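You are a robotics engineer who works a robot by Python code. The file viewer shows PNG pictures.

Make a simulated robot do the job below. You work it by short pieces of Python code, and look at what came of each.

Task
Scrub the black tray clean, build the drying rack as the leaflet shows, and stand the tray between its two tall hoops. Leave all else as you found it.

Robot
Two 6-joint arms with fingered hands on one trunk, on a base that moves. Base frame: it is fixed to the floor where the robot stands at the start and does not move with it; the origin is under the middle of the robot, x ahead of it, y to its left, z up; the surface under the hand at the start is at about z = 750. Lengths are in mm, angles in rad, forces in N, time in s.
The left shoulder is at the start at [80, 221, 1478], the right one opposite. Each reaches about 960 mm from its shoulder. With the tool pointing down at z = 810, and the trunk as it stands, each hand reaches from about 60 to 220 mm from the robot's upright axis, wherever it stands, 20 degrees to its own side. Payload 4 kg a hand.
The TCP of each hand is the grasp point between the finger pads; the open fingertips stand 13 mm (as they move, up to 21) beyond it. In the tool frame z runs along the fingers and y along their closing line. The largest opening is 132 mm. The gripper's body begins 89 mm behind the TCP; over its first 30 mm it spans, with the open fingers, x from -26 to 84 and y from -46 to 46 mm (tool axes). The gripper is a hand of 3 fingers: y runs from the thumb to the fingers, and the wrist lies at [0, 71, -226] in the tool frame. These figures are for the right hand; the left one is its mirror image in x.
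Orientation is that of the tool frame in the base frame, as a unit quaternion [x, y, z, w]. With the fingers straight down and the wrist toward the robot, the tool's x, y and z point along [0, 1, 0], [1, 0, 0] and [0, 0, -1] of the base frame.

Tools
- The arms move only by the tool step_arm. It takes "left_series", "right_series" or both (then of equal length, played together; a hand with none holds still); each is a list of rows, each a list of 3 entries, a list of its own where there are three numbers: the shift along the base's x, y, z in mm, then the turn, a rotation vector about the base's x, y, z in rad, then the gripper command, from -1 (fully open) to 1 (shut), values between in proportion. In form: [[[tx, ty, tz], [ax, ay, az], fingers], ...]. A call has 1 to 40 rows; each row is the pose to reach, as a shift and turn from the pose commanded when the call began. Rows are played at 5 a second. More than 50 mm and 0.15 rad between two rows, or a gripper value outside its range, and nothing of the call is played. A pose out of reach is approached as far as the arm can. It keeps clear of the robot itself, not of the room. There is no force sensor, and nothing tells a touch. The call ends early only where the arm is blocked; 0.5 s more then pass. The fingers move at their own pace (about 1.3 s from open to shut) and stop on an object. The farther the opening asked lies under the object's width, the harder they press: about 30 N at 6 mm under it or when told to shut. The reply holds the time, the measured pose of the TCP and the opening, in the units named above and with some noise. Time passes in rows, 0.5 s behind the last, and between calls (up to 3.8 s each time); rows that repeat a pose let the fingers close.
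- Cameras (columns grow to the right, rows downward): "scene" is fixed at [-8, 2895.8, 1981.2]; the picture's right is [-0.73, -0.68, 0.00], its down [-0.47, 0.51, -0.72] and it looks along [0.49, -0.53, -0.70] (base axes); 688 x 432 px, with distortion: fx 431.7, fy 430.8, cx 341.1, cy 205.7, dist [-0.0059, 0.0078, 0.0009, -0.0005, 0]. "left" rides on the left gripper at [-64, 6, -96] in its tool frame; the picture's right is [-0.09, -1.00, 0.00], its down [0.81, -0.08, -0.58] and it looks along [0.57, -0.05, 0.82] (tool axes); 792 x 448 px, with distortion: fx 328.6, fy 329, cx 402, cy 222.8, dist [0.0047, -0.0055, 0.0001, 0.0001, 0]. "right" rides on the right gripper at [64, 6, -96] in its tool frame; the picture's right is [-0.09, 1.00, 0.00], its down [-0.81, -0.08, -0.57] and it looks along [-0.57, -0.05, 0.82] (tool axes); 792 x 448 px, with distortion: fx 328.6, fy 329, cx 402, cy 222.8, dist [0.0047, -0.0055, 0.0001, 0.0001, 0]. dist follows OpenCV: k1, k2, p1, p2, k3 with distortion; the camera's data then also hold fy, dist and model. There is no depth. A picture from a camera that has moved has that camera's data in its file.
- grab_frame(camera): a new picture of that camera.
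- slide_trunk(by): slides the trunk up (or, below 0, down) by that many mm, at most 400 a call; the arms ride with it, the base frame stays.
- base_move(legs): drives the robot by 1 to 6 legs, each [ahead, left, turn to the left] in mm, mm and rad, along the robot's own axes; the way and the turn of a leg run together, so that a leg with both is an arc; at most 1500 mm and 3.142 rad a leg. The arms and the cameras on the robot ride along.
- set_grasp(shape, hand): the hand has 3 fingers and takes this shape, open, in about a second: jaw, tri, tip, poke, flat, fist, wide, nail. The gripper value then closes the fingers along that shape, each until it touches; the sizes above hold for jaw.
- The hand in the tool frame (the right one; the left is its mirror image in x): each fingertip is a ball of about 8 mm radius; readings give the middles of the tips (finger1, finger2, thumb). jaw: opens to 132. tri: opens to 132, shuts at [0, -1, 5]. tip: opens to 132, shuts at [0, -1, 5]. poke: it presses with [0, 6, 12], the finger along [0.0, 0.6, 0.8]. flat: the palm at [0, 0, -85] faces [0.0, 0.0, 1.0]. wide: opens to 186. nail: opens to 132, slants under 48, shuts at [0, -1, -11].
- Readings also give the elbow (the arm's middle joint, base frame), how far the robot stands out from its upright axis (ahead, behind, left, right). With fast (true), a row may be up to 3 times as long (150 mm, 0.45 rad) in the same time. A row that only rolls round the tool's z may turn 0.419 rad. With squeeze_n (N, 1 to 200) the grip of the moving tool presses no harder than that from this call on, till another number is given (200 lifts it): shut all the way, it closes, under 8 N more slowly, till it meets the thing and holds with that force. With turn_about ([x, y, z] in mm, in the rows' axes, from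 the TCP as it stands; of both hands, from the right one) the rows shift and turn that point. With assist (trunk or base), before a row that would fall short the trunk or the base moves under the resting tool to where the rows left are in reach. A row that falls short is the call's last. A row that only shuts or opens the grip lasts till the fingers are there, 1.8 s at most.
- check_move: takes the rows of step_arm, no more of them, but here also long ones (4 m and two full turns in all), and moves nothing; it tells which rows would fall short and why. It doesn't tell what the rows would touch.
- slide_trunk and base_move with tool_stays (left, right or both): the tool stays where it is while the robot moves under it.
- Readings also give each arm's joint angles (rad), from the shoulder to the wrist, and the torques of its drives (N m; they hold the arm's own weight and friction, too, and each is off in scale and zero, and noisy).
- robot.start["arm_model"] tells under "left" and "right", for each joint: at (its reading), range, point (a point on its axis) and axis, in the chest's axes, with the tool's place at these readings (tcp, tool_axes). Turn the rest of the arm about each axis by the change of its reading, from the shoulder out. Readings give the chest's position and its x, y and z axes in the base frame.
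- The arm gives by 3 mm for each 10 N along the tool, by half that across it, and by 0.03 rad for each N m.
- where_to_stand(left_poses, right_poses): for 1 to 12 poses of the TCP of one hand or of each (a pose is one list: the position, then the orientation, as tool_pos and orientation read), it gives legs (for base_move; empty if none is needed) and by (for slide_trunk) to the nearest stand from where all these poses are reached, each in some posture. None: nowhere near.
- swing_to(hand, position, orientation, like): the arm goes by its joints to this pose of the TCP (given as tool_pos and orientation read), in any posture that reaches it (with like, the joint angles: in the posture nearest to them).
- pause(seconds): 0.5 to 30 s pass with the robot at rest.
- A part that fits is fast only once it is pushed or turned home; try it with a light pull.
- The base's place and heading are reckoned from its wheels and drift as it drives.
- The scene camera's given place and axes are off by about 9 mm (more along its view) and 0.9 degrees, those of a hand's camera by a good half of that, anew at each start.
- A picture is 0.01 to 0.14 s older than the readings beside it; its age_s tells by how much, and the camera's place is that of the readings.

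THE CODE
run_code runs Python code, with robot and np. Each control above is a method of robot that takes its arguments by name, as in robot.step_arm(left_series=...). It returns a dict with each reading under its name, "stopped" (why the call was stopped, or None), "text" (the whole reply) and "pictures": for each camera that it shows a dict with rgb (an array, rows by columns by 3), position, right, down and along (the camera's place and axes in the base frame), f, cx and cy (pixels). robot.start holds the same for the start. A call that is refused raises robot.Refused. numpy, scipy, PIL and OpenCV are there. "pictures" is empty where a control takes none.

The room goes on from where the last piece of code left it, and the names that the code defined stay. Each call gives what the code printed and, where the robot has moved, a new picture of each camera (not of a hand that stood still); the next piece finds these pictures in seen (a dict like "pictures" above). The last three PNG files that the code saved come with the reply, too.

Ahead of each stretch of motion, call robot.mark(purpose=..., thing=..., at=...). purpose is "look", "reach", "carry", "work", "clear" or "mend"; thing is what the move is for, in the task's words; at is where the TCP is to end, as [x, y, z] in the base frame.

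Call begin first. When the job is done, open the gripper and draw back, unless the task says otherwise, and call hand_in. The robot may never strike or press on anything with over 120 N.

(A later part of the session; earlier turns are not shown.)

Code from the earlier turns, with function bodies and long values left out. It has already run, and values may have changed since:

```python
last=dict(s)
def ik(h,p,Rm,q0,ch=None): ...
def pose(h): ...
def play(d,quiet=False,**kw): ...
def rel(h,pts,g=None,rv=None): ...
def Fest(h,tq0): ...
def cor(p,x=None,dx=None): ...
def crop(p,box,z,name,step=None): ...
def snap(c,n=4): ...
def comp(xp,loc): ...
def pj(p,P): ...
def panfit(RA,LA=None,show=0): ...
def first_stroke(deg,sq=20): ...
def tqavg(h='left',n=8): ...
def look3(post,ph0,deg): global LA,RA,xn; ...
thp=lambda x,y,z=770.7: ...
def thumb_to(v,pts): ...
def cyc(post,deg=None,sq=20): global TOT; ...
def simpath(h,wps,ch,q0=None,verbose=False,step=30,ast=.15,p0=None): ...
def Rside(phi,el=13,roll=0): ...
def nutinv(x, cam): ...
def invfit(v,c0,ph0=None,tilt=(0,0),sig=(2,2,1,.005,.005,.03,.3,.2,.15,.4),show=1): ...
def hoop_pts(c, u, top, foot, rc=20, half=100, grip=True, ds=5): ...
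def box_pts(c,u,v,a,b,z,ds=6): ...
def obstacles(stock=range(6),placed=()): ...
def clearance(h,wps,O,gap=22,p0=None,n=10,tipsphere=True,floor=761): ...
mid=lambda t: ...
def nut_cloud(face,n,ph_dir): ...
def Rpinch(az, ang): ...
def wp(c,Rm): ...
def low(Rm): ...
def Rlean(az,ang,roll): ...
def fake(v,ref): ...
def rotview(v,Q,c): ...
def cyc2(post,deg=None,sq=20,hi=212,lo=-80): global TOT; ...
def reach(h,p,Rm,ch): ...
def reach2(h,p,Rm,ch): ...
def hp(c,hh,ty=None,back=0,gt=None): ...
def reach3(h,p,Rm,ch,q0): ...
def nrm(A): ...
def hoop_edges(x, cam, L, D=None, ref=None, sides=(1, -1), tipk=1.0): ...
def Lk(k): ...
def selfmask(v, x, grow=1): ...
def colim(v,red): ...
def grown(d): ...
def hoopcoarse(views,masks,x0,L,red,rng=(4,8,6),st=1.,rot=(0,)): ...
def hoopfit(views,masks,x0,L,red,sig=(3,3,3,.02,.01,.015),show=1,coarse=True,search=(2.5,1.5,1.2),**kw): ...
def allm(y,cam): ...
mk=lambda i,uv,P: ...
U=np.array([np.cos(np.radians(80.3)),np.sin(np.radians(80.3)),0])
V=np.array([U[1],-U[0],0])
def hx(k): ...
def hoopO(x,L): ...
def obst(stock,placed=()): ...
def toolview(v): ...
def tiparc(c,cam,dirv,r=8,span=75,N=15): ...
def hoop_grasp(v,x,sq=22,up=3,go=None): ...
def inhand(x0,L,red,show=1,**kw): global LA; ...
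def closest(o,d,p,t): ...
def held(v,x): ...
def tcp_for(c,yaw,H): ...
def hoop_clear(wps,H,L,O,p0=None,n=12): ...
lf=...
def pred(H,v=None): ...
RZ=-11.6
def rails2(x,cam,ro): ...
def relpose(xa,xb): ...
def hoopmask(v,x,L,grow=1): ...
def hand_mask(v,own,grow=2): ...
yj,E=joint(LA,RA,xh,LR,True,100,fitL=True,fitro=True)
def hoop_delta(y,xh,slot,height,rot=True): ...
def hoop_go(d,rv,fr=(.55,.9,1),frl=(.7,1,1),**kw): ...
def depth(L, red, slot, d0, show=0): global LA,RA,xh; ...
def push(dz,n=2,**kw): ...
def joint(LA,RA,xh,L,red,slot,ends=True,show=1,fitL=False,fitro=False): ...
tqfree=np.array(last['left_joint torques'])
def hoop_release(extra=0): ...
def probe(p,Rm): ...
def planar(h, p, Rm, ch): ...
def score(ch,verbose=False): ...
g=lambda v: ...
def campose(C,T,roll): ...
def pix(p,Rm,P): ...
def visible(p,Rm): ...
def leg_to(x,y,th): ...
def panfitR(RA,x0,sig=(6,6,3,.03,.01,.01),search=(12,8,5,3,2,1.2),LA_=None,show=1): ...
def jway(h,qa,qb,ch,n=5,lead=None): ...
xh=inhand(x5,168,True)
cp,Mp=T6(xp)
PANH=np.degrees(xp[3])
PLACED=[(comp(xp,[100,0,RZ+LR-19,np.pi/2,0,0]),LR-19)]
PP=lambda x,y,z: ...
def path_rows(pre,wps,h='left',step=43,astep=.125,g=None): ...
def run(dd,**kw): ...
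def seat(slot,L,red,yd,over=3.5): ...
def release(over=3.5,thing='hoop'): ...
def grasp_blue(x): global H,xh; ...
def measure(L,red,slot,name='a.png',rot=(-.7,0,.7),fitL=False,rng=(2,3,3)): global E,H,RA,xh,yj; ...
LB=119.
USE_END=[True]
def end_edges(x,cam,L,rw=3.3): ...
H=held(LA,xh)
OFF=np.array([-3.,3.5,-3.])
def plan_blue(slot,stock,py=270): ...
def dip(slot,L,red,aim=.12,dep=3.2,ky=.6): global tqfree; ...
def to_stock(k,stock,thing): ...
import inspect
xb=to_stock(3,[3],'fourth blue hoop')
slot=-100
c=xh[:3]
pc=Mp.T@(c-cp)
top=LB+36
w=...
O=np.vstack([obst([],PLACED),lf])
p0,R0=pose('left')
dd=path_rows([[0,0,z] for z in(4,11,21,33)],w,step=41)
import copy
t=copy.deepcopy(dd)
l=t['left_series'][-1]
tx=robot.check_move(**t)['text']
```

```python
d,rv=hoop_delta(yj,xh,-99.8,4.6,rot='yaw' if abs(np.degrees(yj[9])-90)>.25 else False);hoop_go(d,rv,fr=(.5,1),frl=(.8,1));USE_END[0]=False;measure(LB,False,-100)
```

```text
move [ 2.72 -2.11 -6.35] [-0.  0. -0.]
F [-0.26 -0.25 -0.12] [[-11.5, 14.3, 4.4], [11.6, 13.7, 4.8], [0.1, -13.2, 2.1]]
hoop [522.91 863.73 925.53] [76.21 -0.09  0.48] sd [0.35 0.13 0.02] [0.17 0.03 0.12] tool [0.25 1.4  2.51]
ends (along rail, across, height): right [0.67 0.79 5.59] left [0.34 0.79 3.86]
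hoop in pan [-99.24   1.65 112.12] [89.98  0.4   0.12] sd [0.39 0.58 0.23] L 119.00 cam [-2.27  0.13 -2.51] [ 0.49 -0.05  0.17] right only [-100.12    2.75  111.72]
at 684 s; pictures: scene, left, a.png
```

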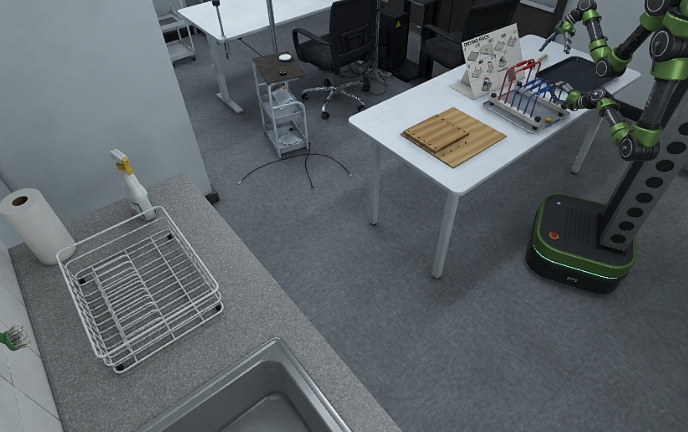

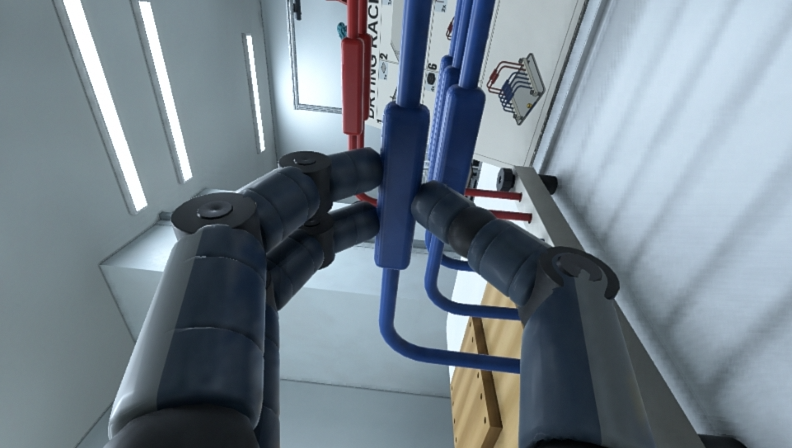

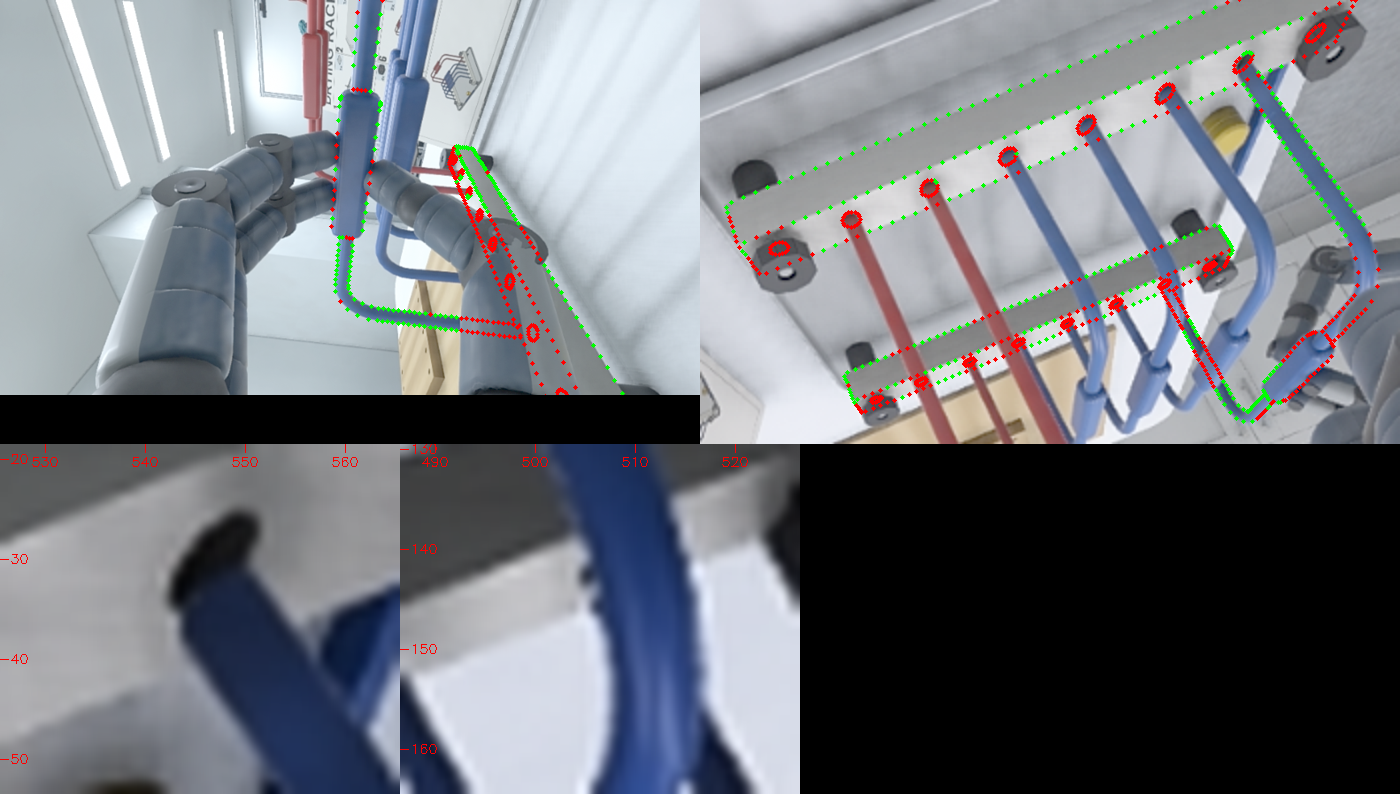

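```python
ok=dip(-100,LB,False,aim=.35,dep=3.4);print(ok)
if ok: yd=seat(-100,LB,False,[0,0,-E[:,2].mean(),0,0,yj[11]])
```

```text
move [-0.28 -0.42 -8.13] [-0. -0. -0.]
F [-2.4   1.34  5.74] [[-12.8, 15.7, 4.3], [11.6, 13.7, 4.8], [0.0, -12.2, 1.5]]
hoop [524.18 862.25 920.78] [76.49  0.38  0.63] sd [0.39 0.18 0.03] [0.17 0.03 0.12] tool [0.92 1.77 2.75]
ends (along rail, across, height): right [ 0.13 -1.15  2.63] left [-0.44 -1.16 -0.8 ]
hoop in pan [-99.7    0.71 108.3 ] [90.05  0.89  0.21] sd [0.44 0.59 0.24] L 119.00 cam [-1.85 -1.2  -2.92] [ 0.37 -0.22  0.04] right only [-100.63    2.15  107.82]
False
at 685 s; pictures: scene, left, a.png
```

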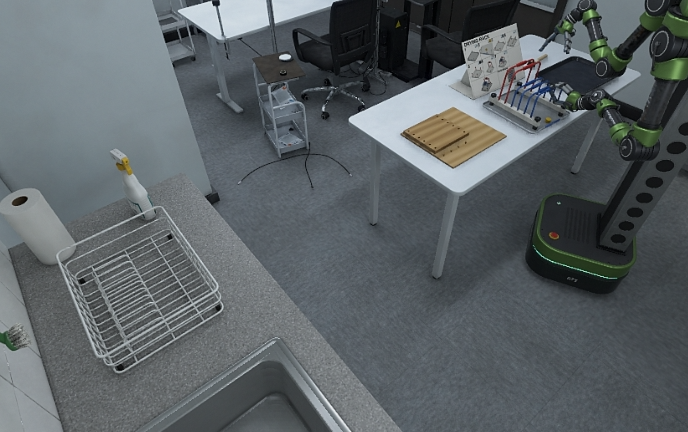

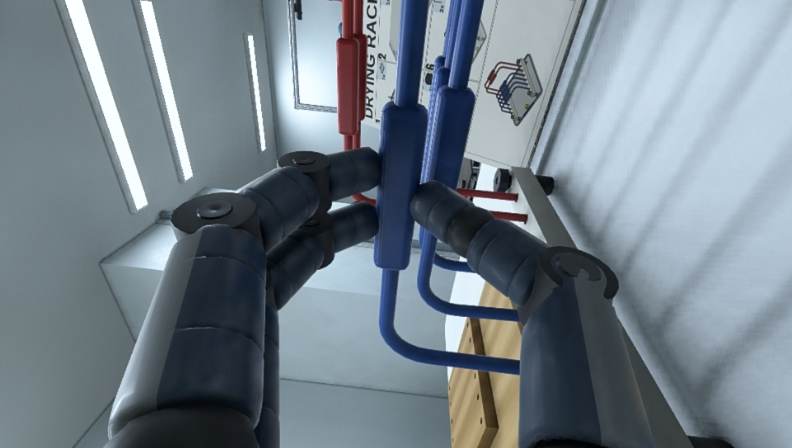

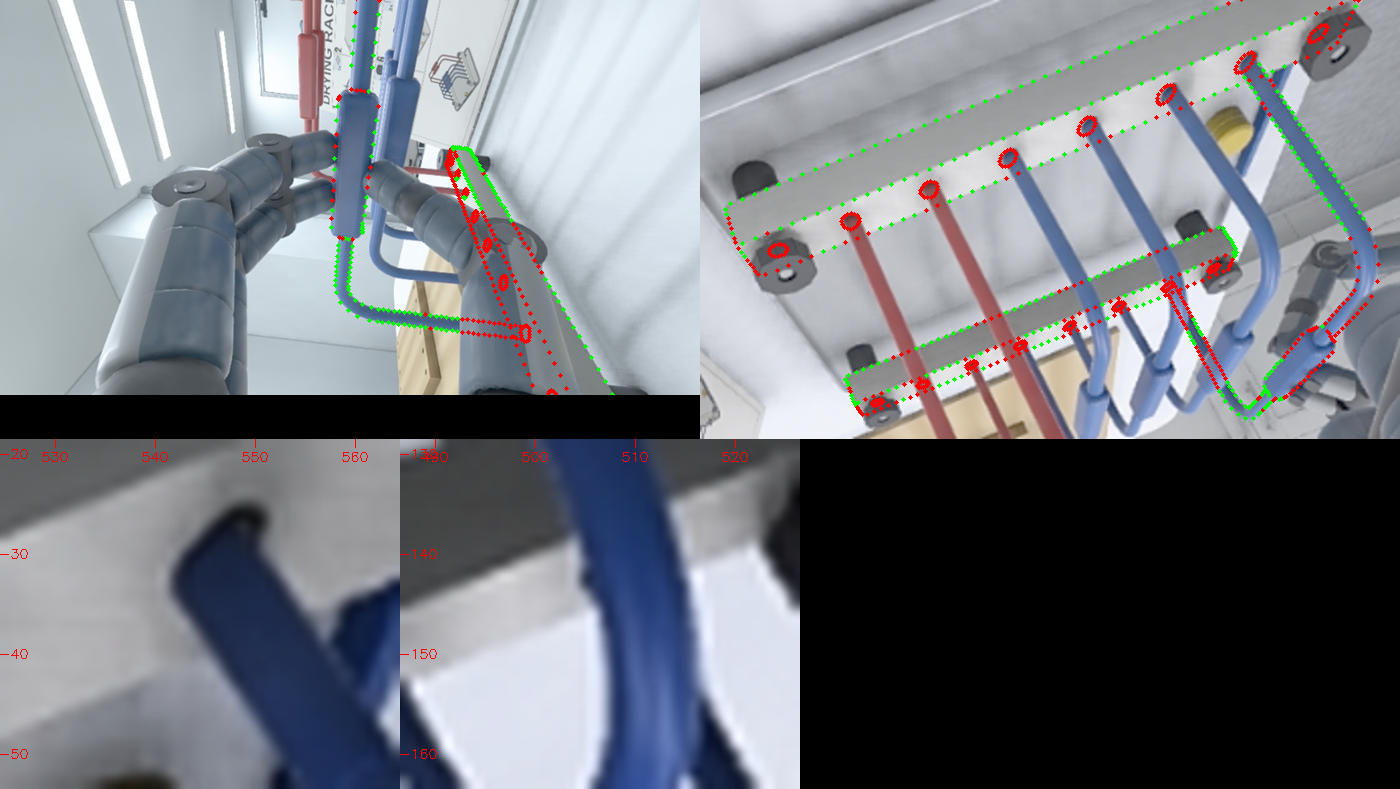

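```python
RA=snap('right',8);cv=cor(RA);pR=yj[:6];ro=yj[19:25].reshape(2,3)
def circ(c,r,n=40):
    a=np.linspace(0,2*np.pi,n);return np.array([comp(pR,[c[0]+r*np.cos(t),c[1]+r*np.sin(t),c[2],0,0,0])[:3] for t in a])
hc=np.array([-100,-100,RZ])+ro[0]
u0=pj(cv,comp(pR,np.r_[hc,0,0,0])[None,:3])[0];print(u0)
for d in np.eye(3): print(d,pj(cv,comp(pR,np.r_[hc+d,0,0,0])[None,:3])[0]-u0)
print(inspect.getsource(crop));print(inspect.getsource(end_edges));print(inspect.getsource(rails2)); print(USE_END)
from PIL import Image,ImageDraw
im=g(RA);print(type(im))
x0,y0=int(u0[0])-14,int(u0[1])-10;S=24
A=np.asarray(im)[y0:y0+30,x0:x0+30].astype(np.uint8)
I=Image.fromarray(A).resize((30*S,30*S),Image.BICUBIC);I2=I.copy();D=ImageDraw.Draw(I2)
for c,r,col in[(hc,4.3,'lime'),(hc,3.7,'red')]:
    uv=(pj(cv,circ(c,r))-[x0,y0]+.5)*S;D.line([tuple(p) for p in uv],fill=col,width=1)
W=Image.new('RGB',(60*S,30*S));W.paste(I,(0,0));W.paste(I2,(30*S,0));W.save('a.png')
```

```text
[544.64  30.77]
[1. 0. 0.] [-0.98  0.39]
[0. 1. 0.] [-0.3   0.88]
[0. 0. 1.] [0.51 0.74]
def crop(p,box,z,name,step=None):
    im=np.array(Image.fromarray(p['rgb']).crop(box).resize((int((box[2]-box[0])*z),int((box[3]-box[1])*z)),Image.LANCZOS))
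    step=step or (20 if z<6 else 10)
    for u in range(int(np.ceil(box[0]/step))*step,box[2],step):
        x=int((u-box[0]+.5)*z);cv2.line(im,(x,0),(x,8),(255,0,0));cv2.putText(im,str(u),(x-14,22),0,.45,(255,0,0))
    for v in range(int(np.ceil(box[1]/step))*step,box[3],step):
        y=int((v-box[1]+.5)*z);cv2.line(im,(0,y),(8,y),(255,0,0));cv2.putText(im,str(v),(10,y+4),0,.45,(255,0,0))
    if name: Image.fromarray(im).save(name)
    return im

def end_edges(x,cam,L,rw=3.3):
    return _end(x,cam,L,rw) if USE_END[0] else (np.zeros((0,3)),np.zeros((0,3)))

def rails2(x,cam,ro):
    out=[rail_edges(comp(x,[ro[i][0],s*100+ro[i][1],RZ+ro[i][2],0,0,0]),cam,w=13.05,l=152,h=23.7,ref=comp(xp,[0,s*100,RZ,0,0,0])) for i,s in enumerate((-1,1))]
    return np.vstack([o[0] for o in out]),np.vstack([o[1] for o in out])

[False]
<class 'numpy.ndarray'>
at 685 s; pictures: a.png
```

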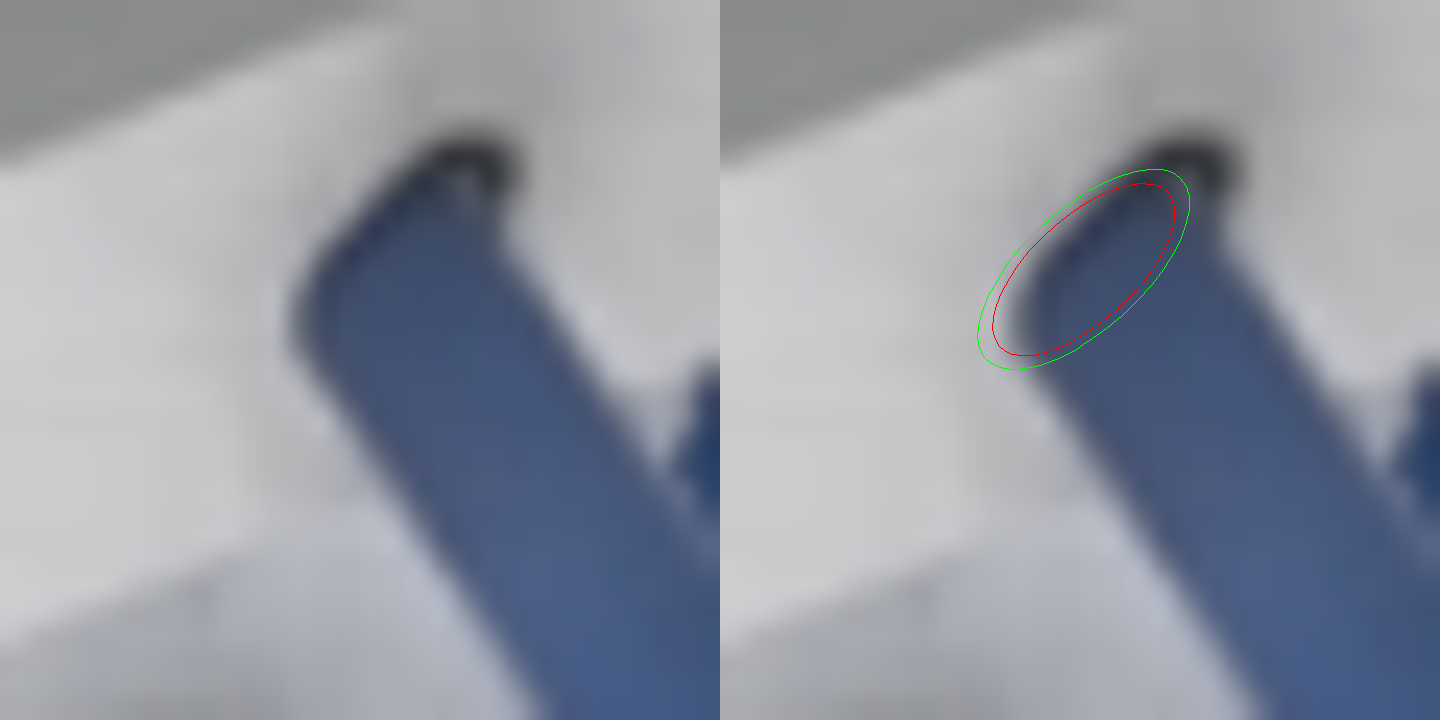

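```python
USE_END[0]=True;measure(LB,False,-100,name='b.png');USE_END[0]=False
cv=cor(RA);pR=yj[:6];ro=yj[19:25].reshape(2,3);hc=np.array([-100,-100,RZ])+ro[0]
u0=pj(cv,comp(pR,np.r_[hc,0,0,0])[None,:3])[0];print(u0)
im=g(RA);x0,y0=530,20
A=np.asarray(im)[y0:y0+30,x0:x0+30].astype(np.uint8)
I=Image.fromarray(A).resize((30*S,30*S),Image.BICUBIC);I2=I.copy();D=ImageDraw.Draw(I2)
for c,r,col in[(hc,4.3,'lime'),(hc+E[0],3.7,'red'),(hc+E[0]+[0,0,15],3.7,'red')]:
    uv=(pj(cv,circ(c,r))-[x0,y0]+.5)*S;D.line([tuple(p) for p in uv],fill=col,width=1)
W=Image.new('RGB',(60*S,30*S));W.paste(I,(0,0));W.paste(I2,(30*S,0));W.save('a.png');print(Fest('left',tqfree)[0])
```

```text
hoop [524.13 862.18 920.77] [76.48  0.37  0.67] sd [0.38 0.16 0.03] [0.17 0.03 0.12] tool [0.84 1.76 2.71]
ends (along rail, across, height): right [ 1.08 -2.11  1.77] left [-0.22 -2.09  0.16]
hoop in pan [-98.58  -1.31 108.37] [90.26  0.37  0.47] sd [0.36 0.37 0.24] L 119.02 cam [-2.42  1.51 -3.21] [-0.15 -0.34 -0.24] right only [-98.42  -1.94 108.77]
[544.79  30.71]
[-2.4   1.34  5.74]
at 685 s; pictures: b.png, a.png
```

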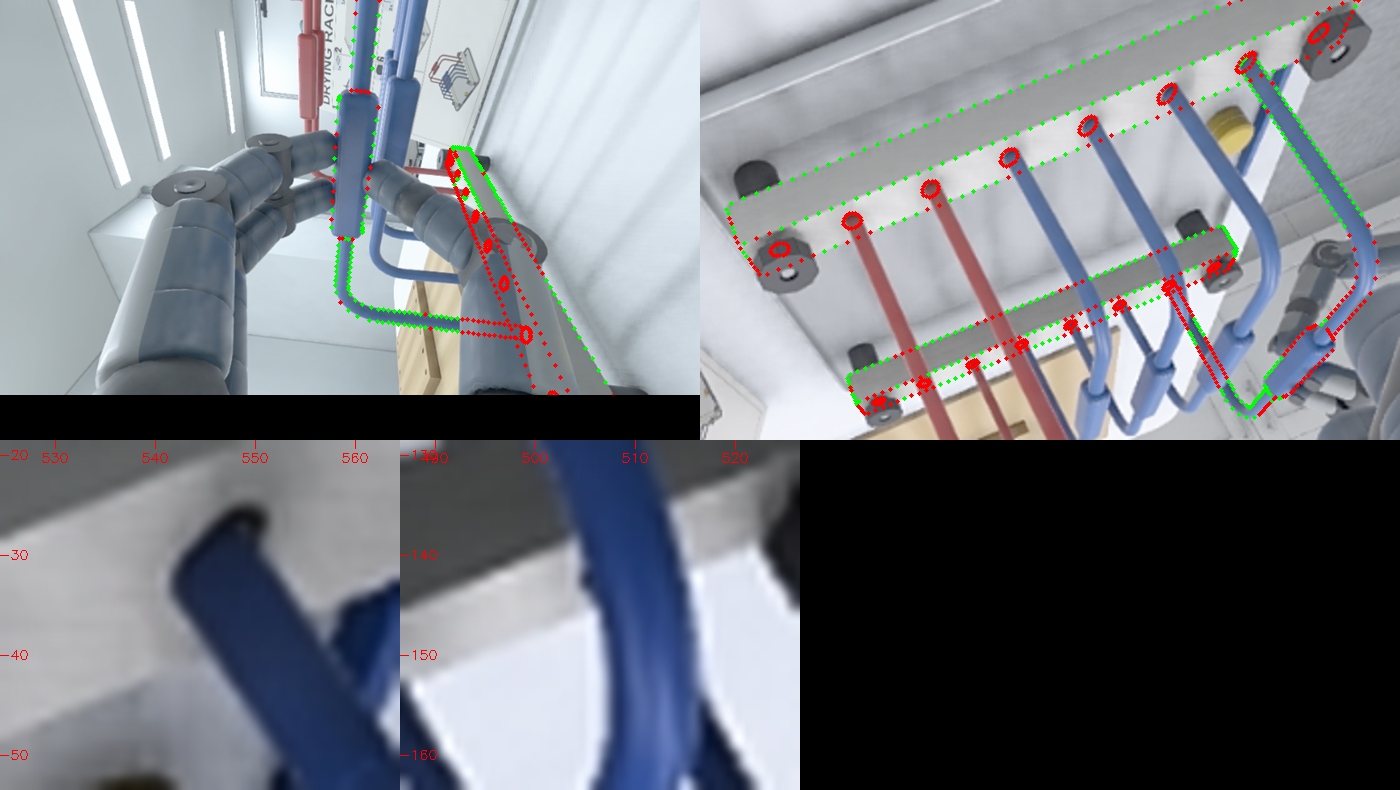

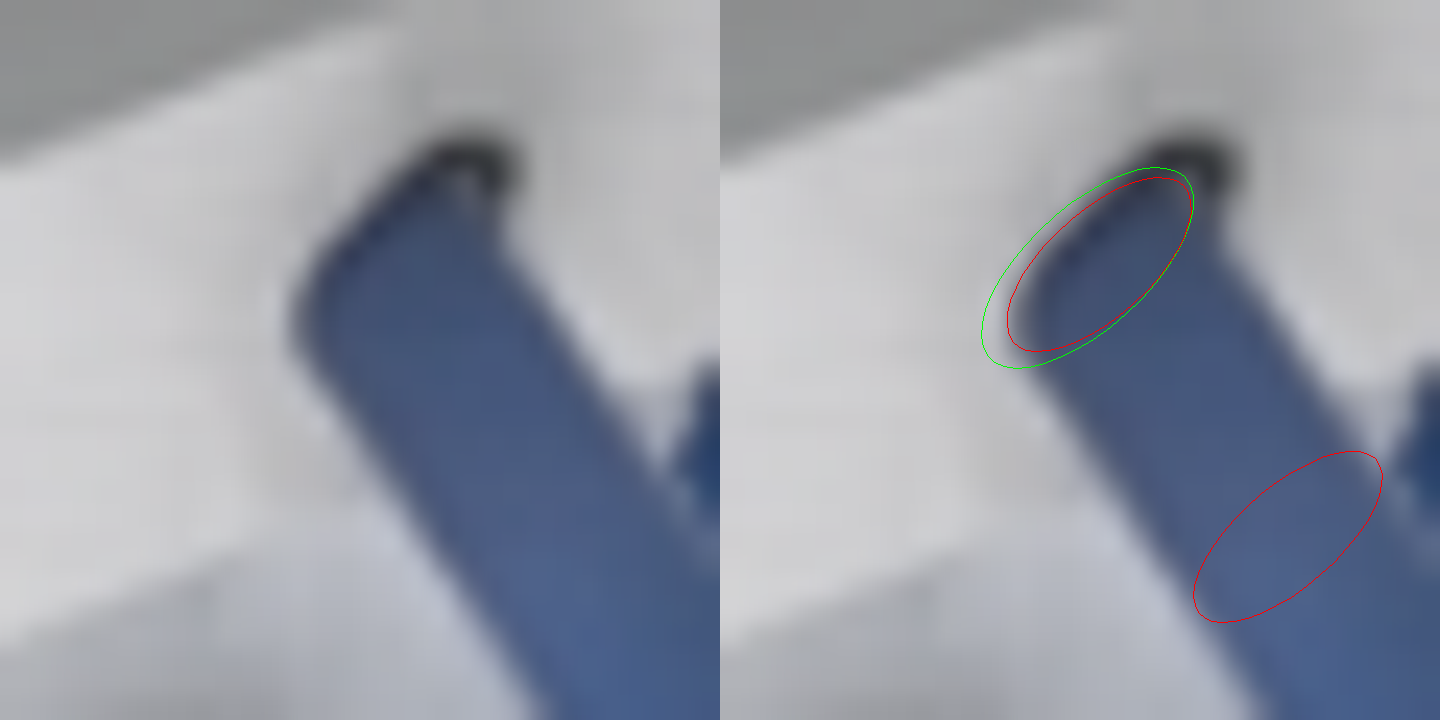

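```python
robot.mark(purpose='mend',thing='fourth blue hoop',at=list(map(float,pose('left')[0]+[-1,0,-20])))
play(rel('left',[[0,0,3.5],Mp@[-1.2,0,5.6]]),quiet=True);print('F',Fest('left',tqfree)[0],last['left_fingertips'])
USE_END[0]=True;measure(LB,False,-100,name='b.png');USE_END[0]=False
def zoomleg():
    cv=cor(RA);im=g(RA);W=Image.new('RGB',(60*S,30*S));ro=yj[19:25].reshape(2,3)
    global pR;pR=yj[:6]
    for i,(x0,y0) in enumerate([(532,20),(492,130)]):
        I=Image.fromarray(np.asarray(im)[y0:y0+30,x0:x0+30].astype(np.uint8)).resize((30*S,30*S),Image.BICUBIC);D=ImageDraw.Draw(I)
        hc=np.array([-100,(-100,100)[i],RZ])+ro[i]
        for c,r,col in[(hc,4.3,'lime'),(hc+E[i],3.7,'red'),(hc+E[i]+[0,0,15],3.7,'red')]:
            q=pj(cv,circ(c,r));print(i,col,(q.min(0)+q.max(0))/2);uv=(q-[x0,y0]+.5)*S;D.line([tuple(p) for p in uv],fill=col,width=1)
        W.paste(I,(30*S*i,0))
    W.save('a.png')
zoomleg()
```

```text
F [ 3.18 -2.1  -1.48] [[-11.7, 14.2, 4.8], [11.6, 13.7, 4.8], [0.1, -13.2, 1.7]]
hoop [521.38 863.16 922.79] [76.48  0.14  0.82] sd [0.37 0.13 0.03] [0.17 0.03 0.12] tool [0.23 1.58 2.27]
ends (along rail, across, height): right [-0.9   0.03  4.33] left [-2.62  0.02  1.67]
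hoop in pan [-101.15    1.44  110.39] [90.38  0.67  0.29] sd [0.41 0.59 0.24] L 119.00 cam [-1.59 -0.59 -3.43] [0.55 0.03 0.19] right only [-102.31    3.26  109.73]
0 lime [545.78  30.61]
0 red [548.89  33.51]
0 red [556.83  44.86]
1 lime [506.72 141.61]
1 red [508.81 141.86]
1 red [513.31 149.87]
at 685 s; pictures: scene, b.png, a.png
```

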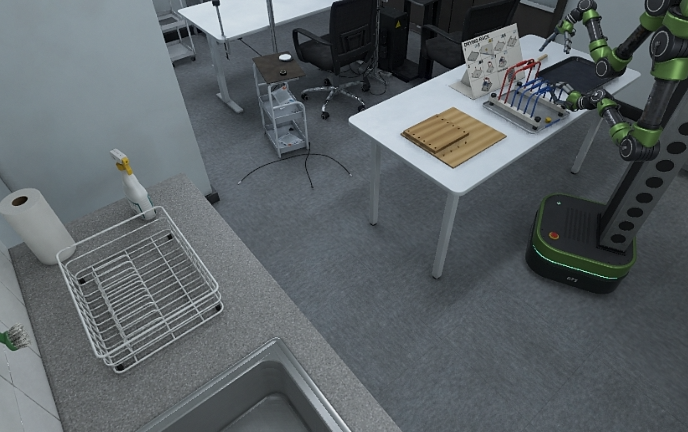

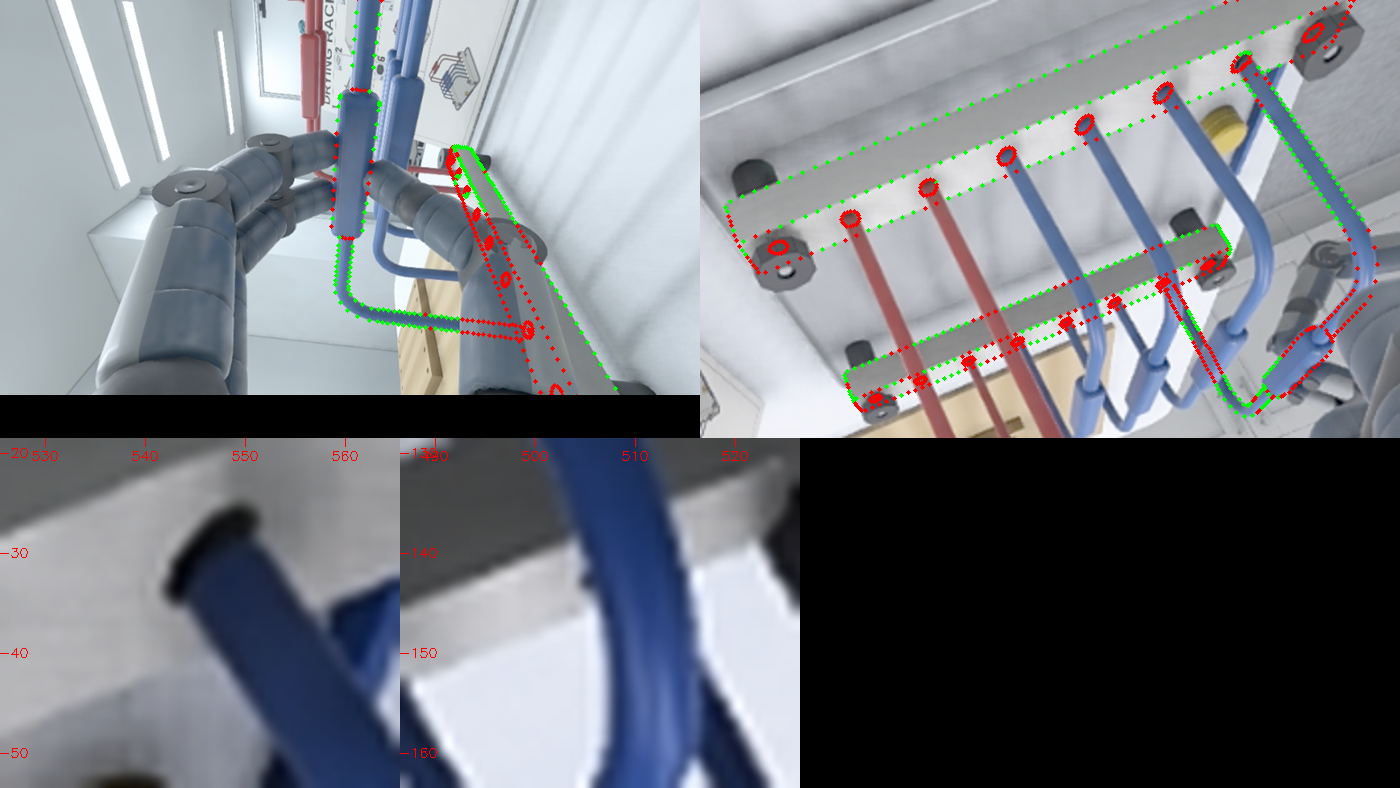

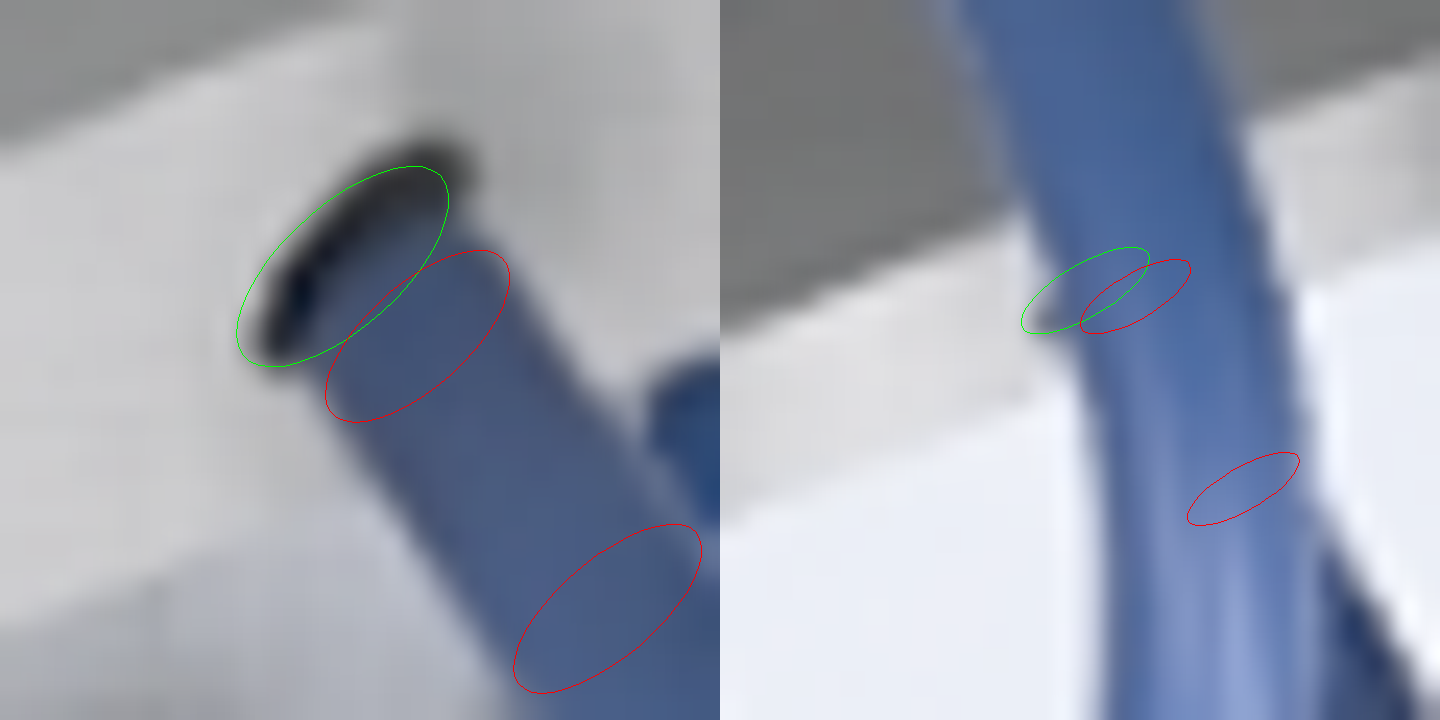

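```python
RA2=snap('right',12);im=g(RA2).astype(float)
Image.fromarray(im[120:250,470:600].astype(np.uint8)).resize((1040,1040),Image.BICUBIC).save('a.png')
cv=cor(RA);hc=np.array([-100,100,RZ])+yj[19:25].reshape(2,3)[1];u0=pj(cv,comp(pR,np.r_[hc,0,0,0])[None,:3])[0]
for d in np.eye(3): print(d,pj(cv,comp(pR,np.r_[hc+d,0,0,0])[None,:3])[0]-u0)
for s in(-60,-20,20,60,100): print(s,pj(cv,comp(pR,np.r_[hc+[s+100,0,0],0,0,0])[None,:3])[0])
```

```text
[1. 0. 0.] [-0.61  0.24]
[0. 1. 0.] [-0.12  0.34]
[0. 0. 1.] [0.3  0.53]
-60 [482.34 151.39]
-20 [457.98 161.15]
20 [433.64 170.91]
60 [409.33 180.65]
100 [385.03 190.39]
at 685 s; pictures: a.png
```

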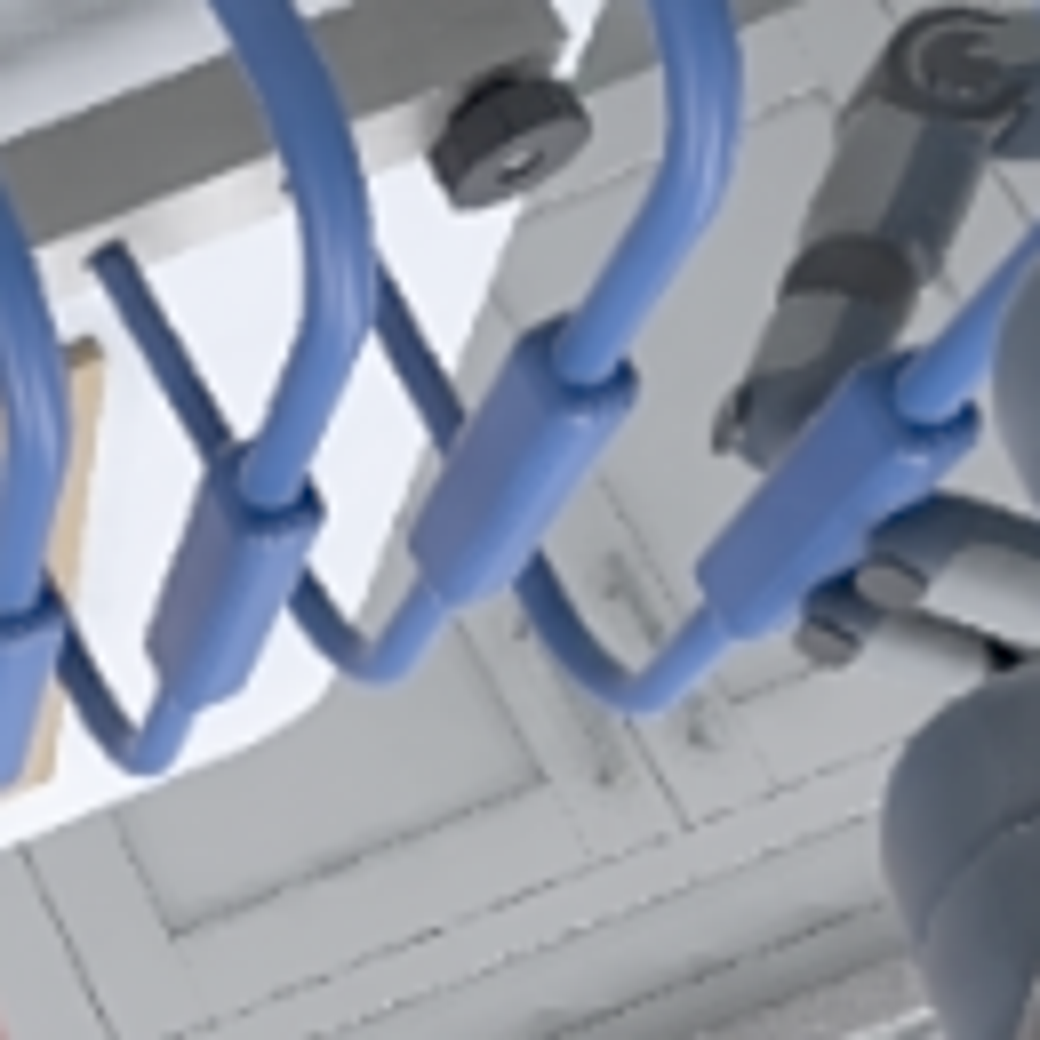

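```python
def centre(im,v,uc,w=6):
    # mid point of the two steepest edges in row v
    r=im[v,:,0]*.6+im[v,:,1]*.4;u0=int(round(uc));seg=r[u0-w:u0+w+1];dd_=np.diff(seg);xs=np.arange(u0-w,u0+w)+.5
    a=np.clip(-dd_,0,None)*(xs<uc);b=np.clip(dd_,0,None)*(xs>uc);a=a*(a>.25*a.max());b=b*(b>.25*b.max())
    return (a@xs/a.sum(),b@xs/b.sum())
lin=RA2['rgb'].astype(float)
def legline(im,rows,f):
    P=np.array([(v,)+centre(im,v,f(v)) for v in rows]);return P
PA=legline(lin,list(range(162,172))+list(range(195,199)),lambda v:517.3+(v-158)*.545)
PB=legline(lin,list(range(157,173))+list(range(196,199)),lambda v:483.2+(v-152)*.56)
for P,v0 in((PA,141.6),(PB,151.3)):
    print(np.round(P,2).tolist());m=(P[:,1]+P[:,2])/2;k=np.polyfit(P[:,0]-v0,m,1);print(k,np.round(m-np.polyval(k,P[:,0]-v0),2))
```

```text
[[162.0, 516.93, 522.92], [163.0, 517.33, 523.16], [164.0, 517.87, 524.15], [165.0, 518.22, 524.5], [166.0, 518.85, 525.06], [167.0, 519.71, 525.28], [168.0, 519.97, 526.08], [169.0, 520.76, 526.88], [170.0, 521.04, 527.09], [171.0, 521.88, 527.5], [195.0, 534.6, 541.07], [196.0, 535.04, 541.79], [197.0, 534.99, 542.17], [198.0, 535.31, 542.97]]
[  0.54 508.8 ] [ 0.1  -0.13  0.1  -0.09 -0.03 -0.03 -0.05  0.2  -0.09 -0.01  0.16  0.2
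 -0.18 -0.16]
[[157.0, 483.37, 489.08], [158.0, 483.95, 489.87], [159.0, 484.43, 490.2], [160.0, 484.91, 490.84], [161.0, 485.77, 491.52], [162.0, 486.11, 492.13], [163.0, 486.9, 492.87], [164.0, 487.26, 493.11], [165.0, 487.96, 493.9], [166.0, 488.42, 494.09], [167.0, 488.98, 495.04], [168.0, 489.53, 495.28], [169.0, 490.15, 496.13], [170.0, 490.76, 496.78], [171.0, 491.2, 497.13], [172.0, 491.87, 497.66], [196.0, 505.86, 512.07], [197.0, 506.15, 512.29], [198.0, 506.97, 513.74]]
[  0.58 482.86] [ 0.05  0.15 -0.03 -0.05  0.14  0.03  0.21 -0.07  0.09 -0.17  0.01 -0.18
 -0.03  0.02 -0.17 -0.15  0.08 -0.25  0.31]
at 685 s; pictures: none, as the robot has not moved
```

```python
def legs2():
    global RA2
    RA2=snap('right',12);lin=RA2['rgb'].astype(float);out=[]
    for rows,f,v0,u0,k,w in((list(range(162,172))+list(range(195,199)),lambda v:516.9+(v-158)*.545,141.6,507.05,-.74,6),(list(range(56,100,2)),lambda v:546.5+(v-30.2)*.66,30.2,546.5,-1.23,9)):
        for it in range(2):
            P=np.array([(v,)+centre(lin,v,f(v),w) for v in rows]);m=(P[:,1]+P[:,2])/2;kk=np.polyfit(P[:,0]-v0,m,1);f=lambda v,kk=kk,v0=v0:np.polyval(kk,v-v0)
        print('slope %.3f u %.2f rms %.2f width %.1f -> dx %.2f'%(kk[0],kk[1],np.std(m-f(P[:,0])),(P[:,2]-P[:,1]).mean(),(kk[1]-u0)/k));out.append((kk[1]-u0)/k)
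    W=Image.new('RGB',(1440,720));im=g(RA2)
    for i,(x0,y0) in enumerate([(532,20),(492,130)]): W.paste(Image.fromarray(im[y0:y0+30,x0:x0+30].astype(np.uint8)).resize((720,720),Image.BICUBIC),(720*i,0))
    W.save('a.png');return out
print(legs2())
hoop_go(Mp@[1.15,0,.6],np.radians([0,0,-.55]),fr=(1,),frl=(1,));print(legs2())
```

```text
slope 0.541 u 508.80 rms 0.12 width 6.3 -> dx -2.36
slope 0.682 u 546.35 rms 0.21 width 12.4 -> dx 0.13
[np.float64(-2.358922498207774), np.float64(0.12554666661549718)]
move [ 1.12 -0.27  0.6 ] [ 0.    0.   -0.55]
F [-0.61 -0.36  0.52] [[-11.7, 14.2, 4.8], [11.6, 13.7, 4.8], [0.1, -13.2, 1.7]]
slope 0.542 u 507.49 rms 0.15 width 6.1 -> dx -0.60
slope 0.681 u 546.30 rms 0.22 width 12.3 -> dx 0.16
[np.float64(-0.6013471893717716), np.float64(0.16463211581531956)]
at 686 s; pictures: scene, a.png
```

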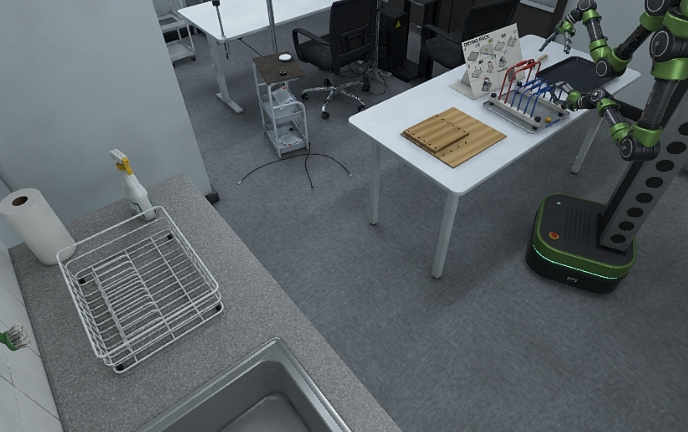

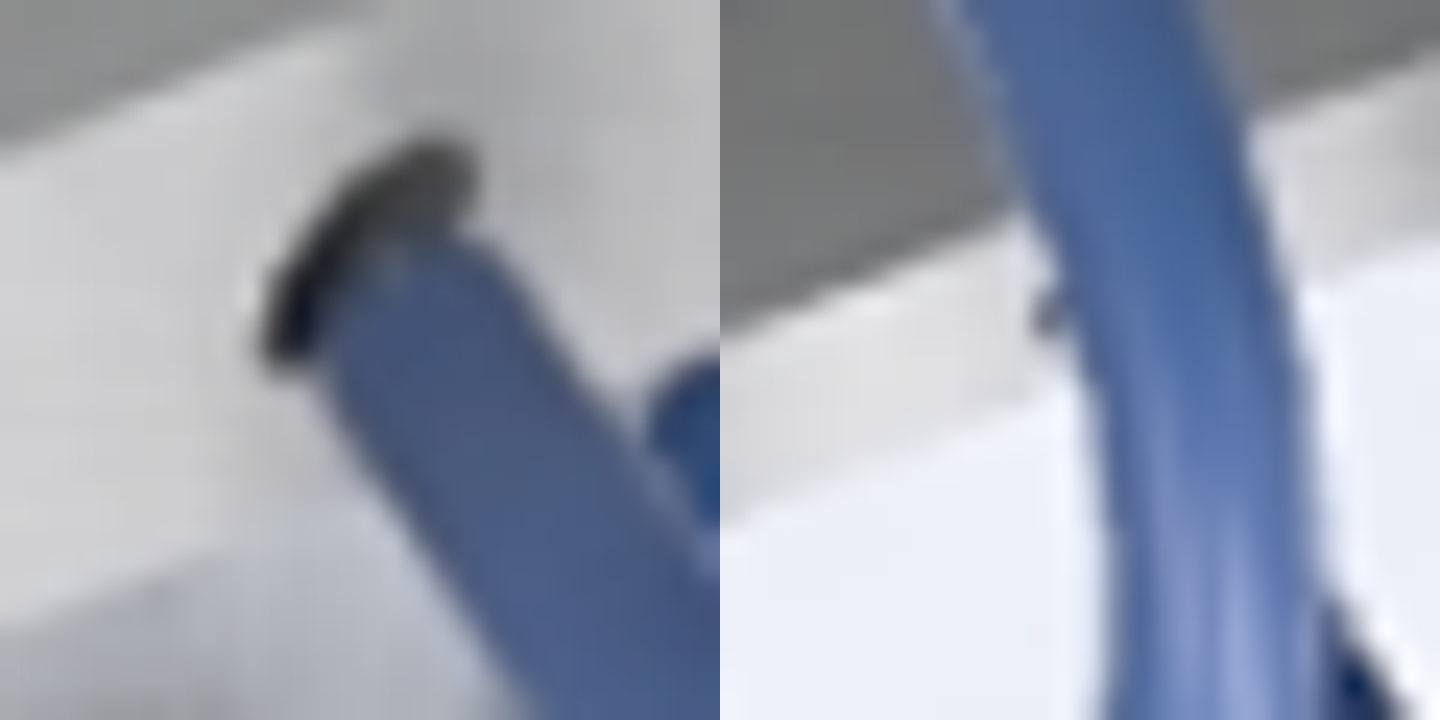

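```python
robot.mark(purpose='carry',thing='fourth blue hoop',at=list(map(float,pose('left')[0]+[0,0,-22])))
tqfree=np.array(last['left_joint torques'])
hoop_go(Mp@[.2,0,-7.2],np.radians([0,0,-.16]),fr=(.15,.5,1),frl=(1,1,1));measure(LB,False,-100,name='b.png');print(legs2())
```

```text
move [ 0.2  -0.05 -7.2 ] [ 0.    0.   -0.16]
F [-1.71  1.79  0.42] [[-11.7, 14.2, 4.8], [11.6, 13.7, 4.8], [0.1, -13.2, 1.7]]
hoop [523.99 863.71 917.44] [76.19  0.    1.14] sd [0.43 0.18 0.03] [0.19 0.03 0.12] tool [0.12 1.59 2.56]
ends (along rail, across, height): right [-2.53  0.28 -2.52] left [-1.23  0.3  -3.57]
hoop in pan [-100.15    0.72  104.34] [89.52  0.2   0.83] sd [0.44 0.52 0.25] L 119.00 cam [ 0.19  1.62 -2.19] [ 0.1  -0.02  0.17] right only [-100.58    0.94  104.2 ]
slope 0.554 u 506.84 rms 0.16 width 6.3 -> dx 0.28
slope 0.672 u 547.03 rms 0.12 width 12.3 -> dx -0.43
[np.float64(0.28346115385241355), np.float64(-0.4327501155088375)]
at 687 s; pictures: scene, left, b.png, a.png
```

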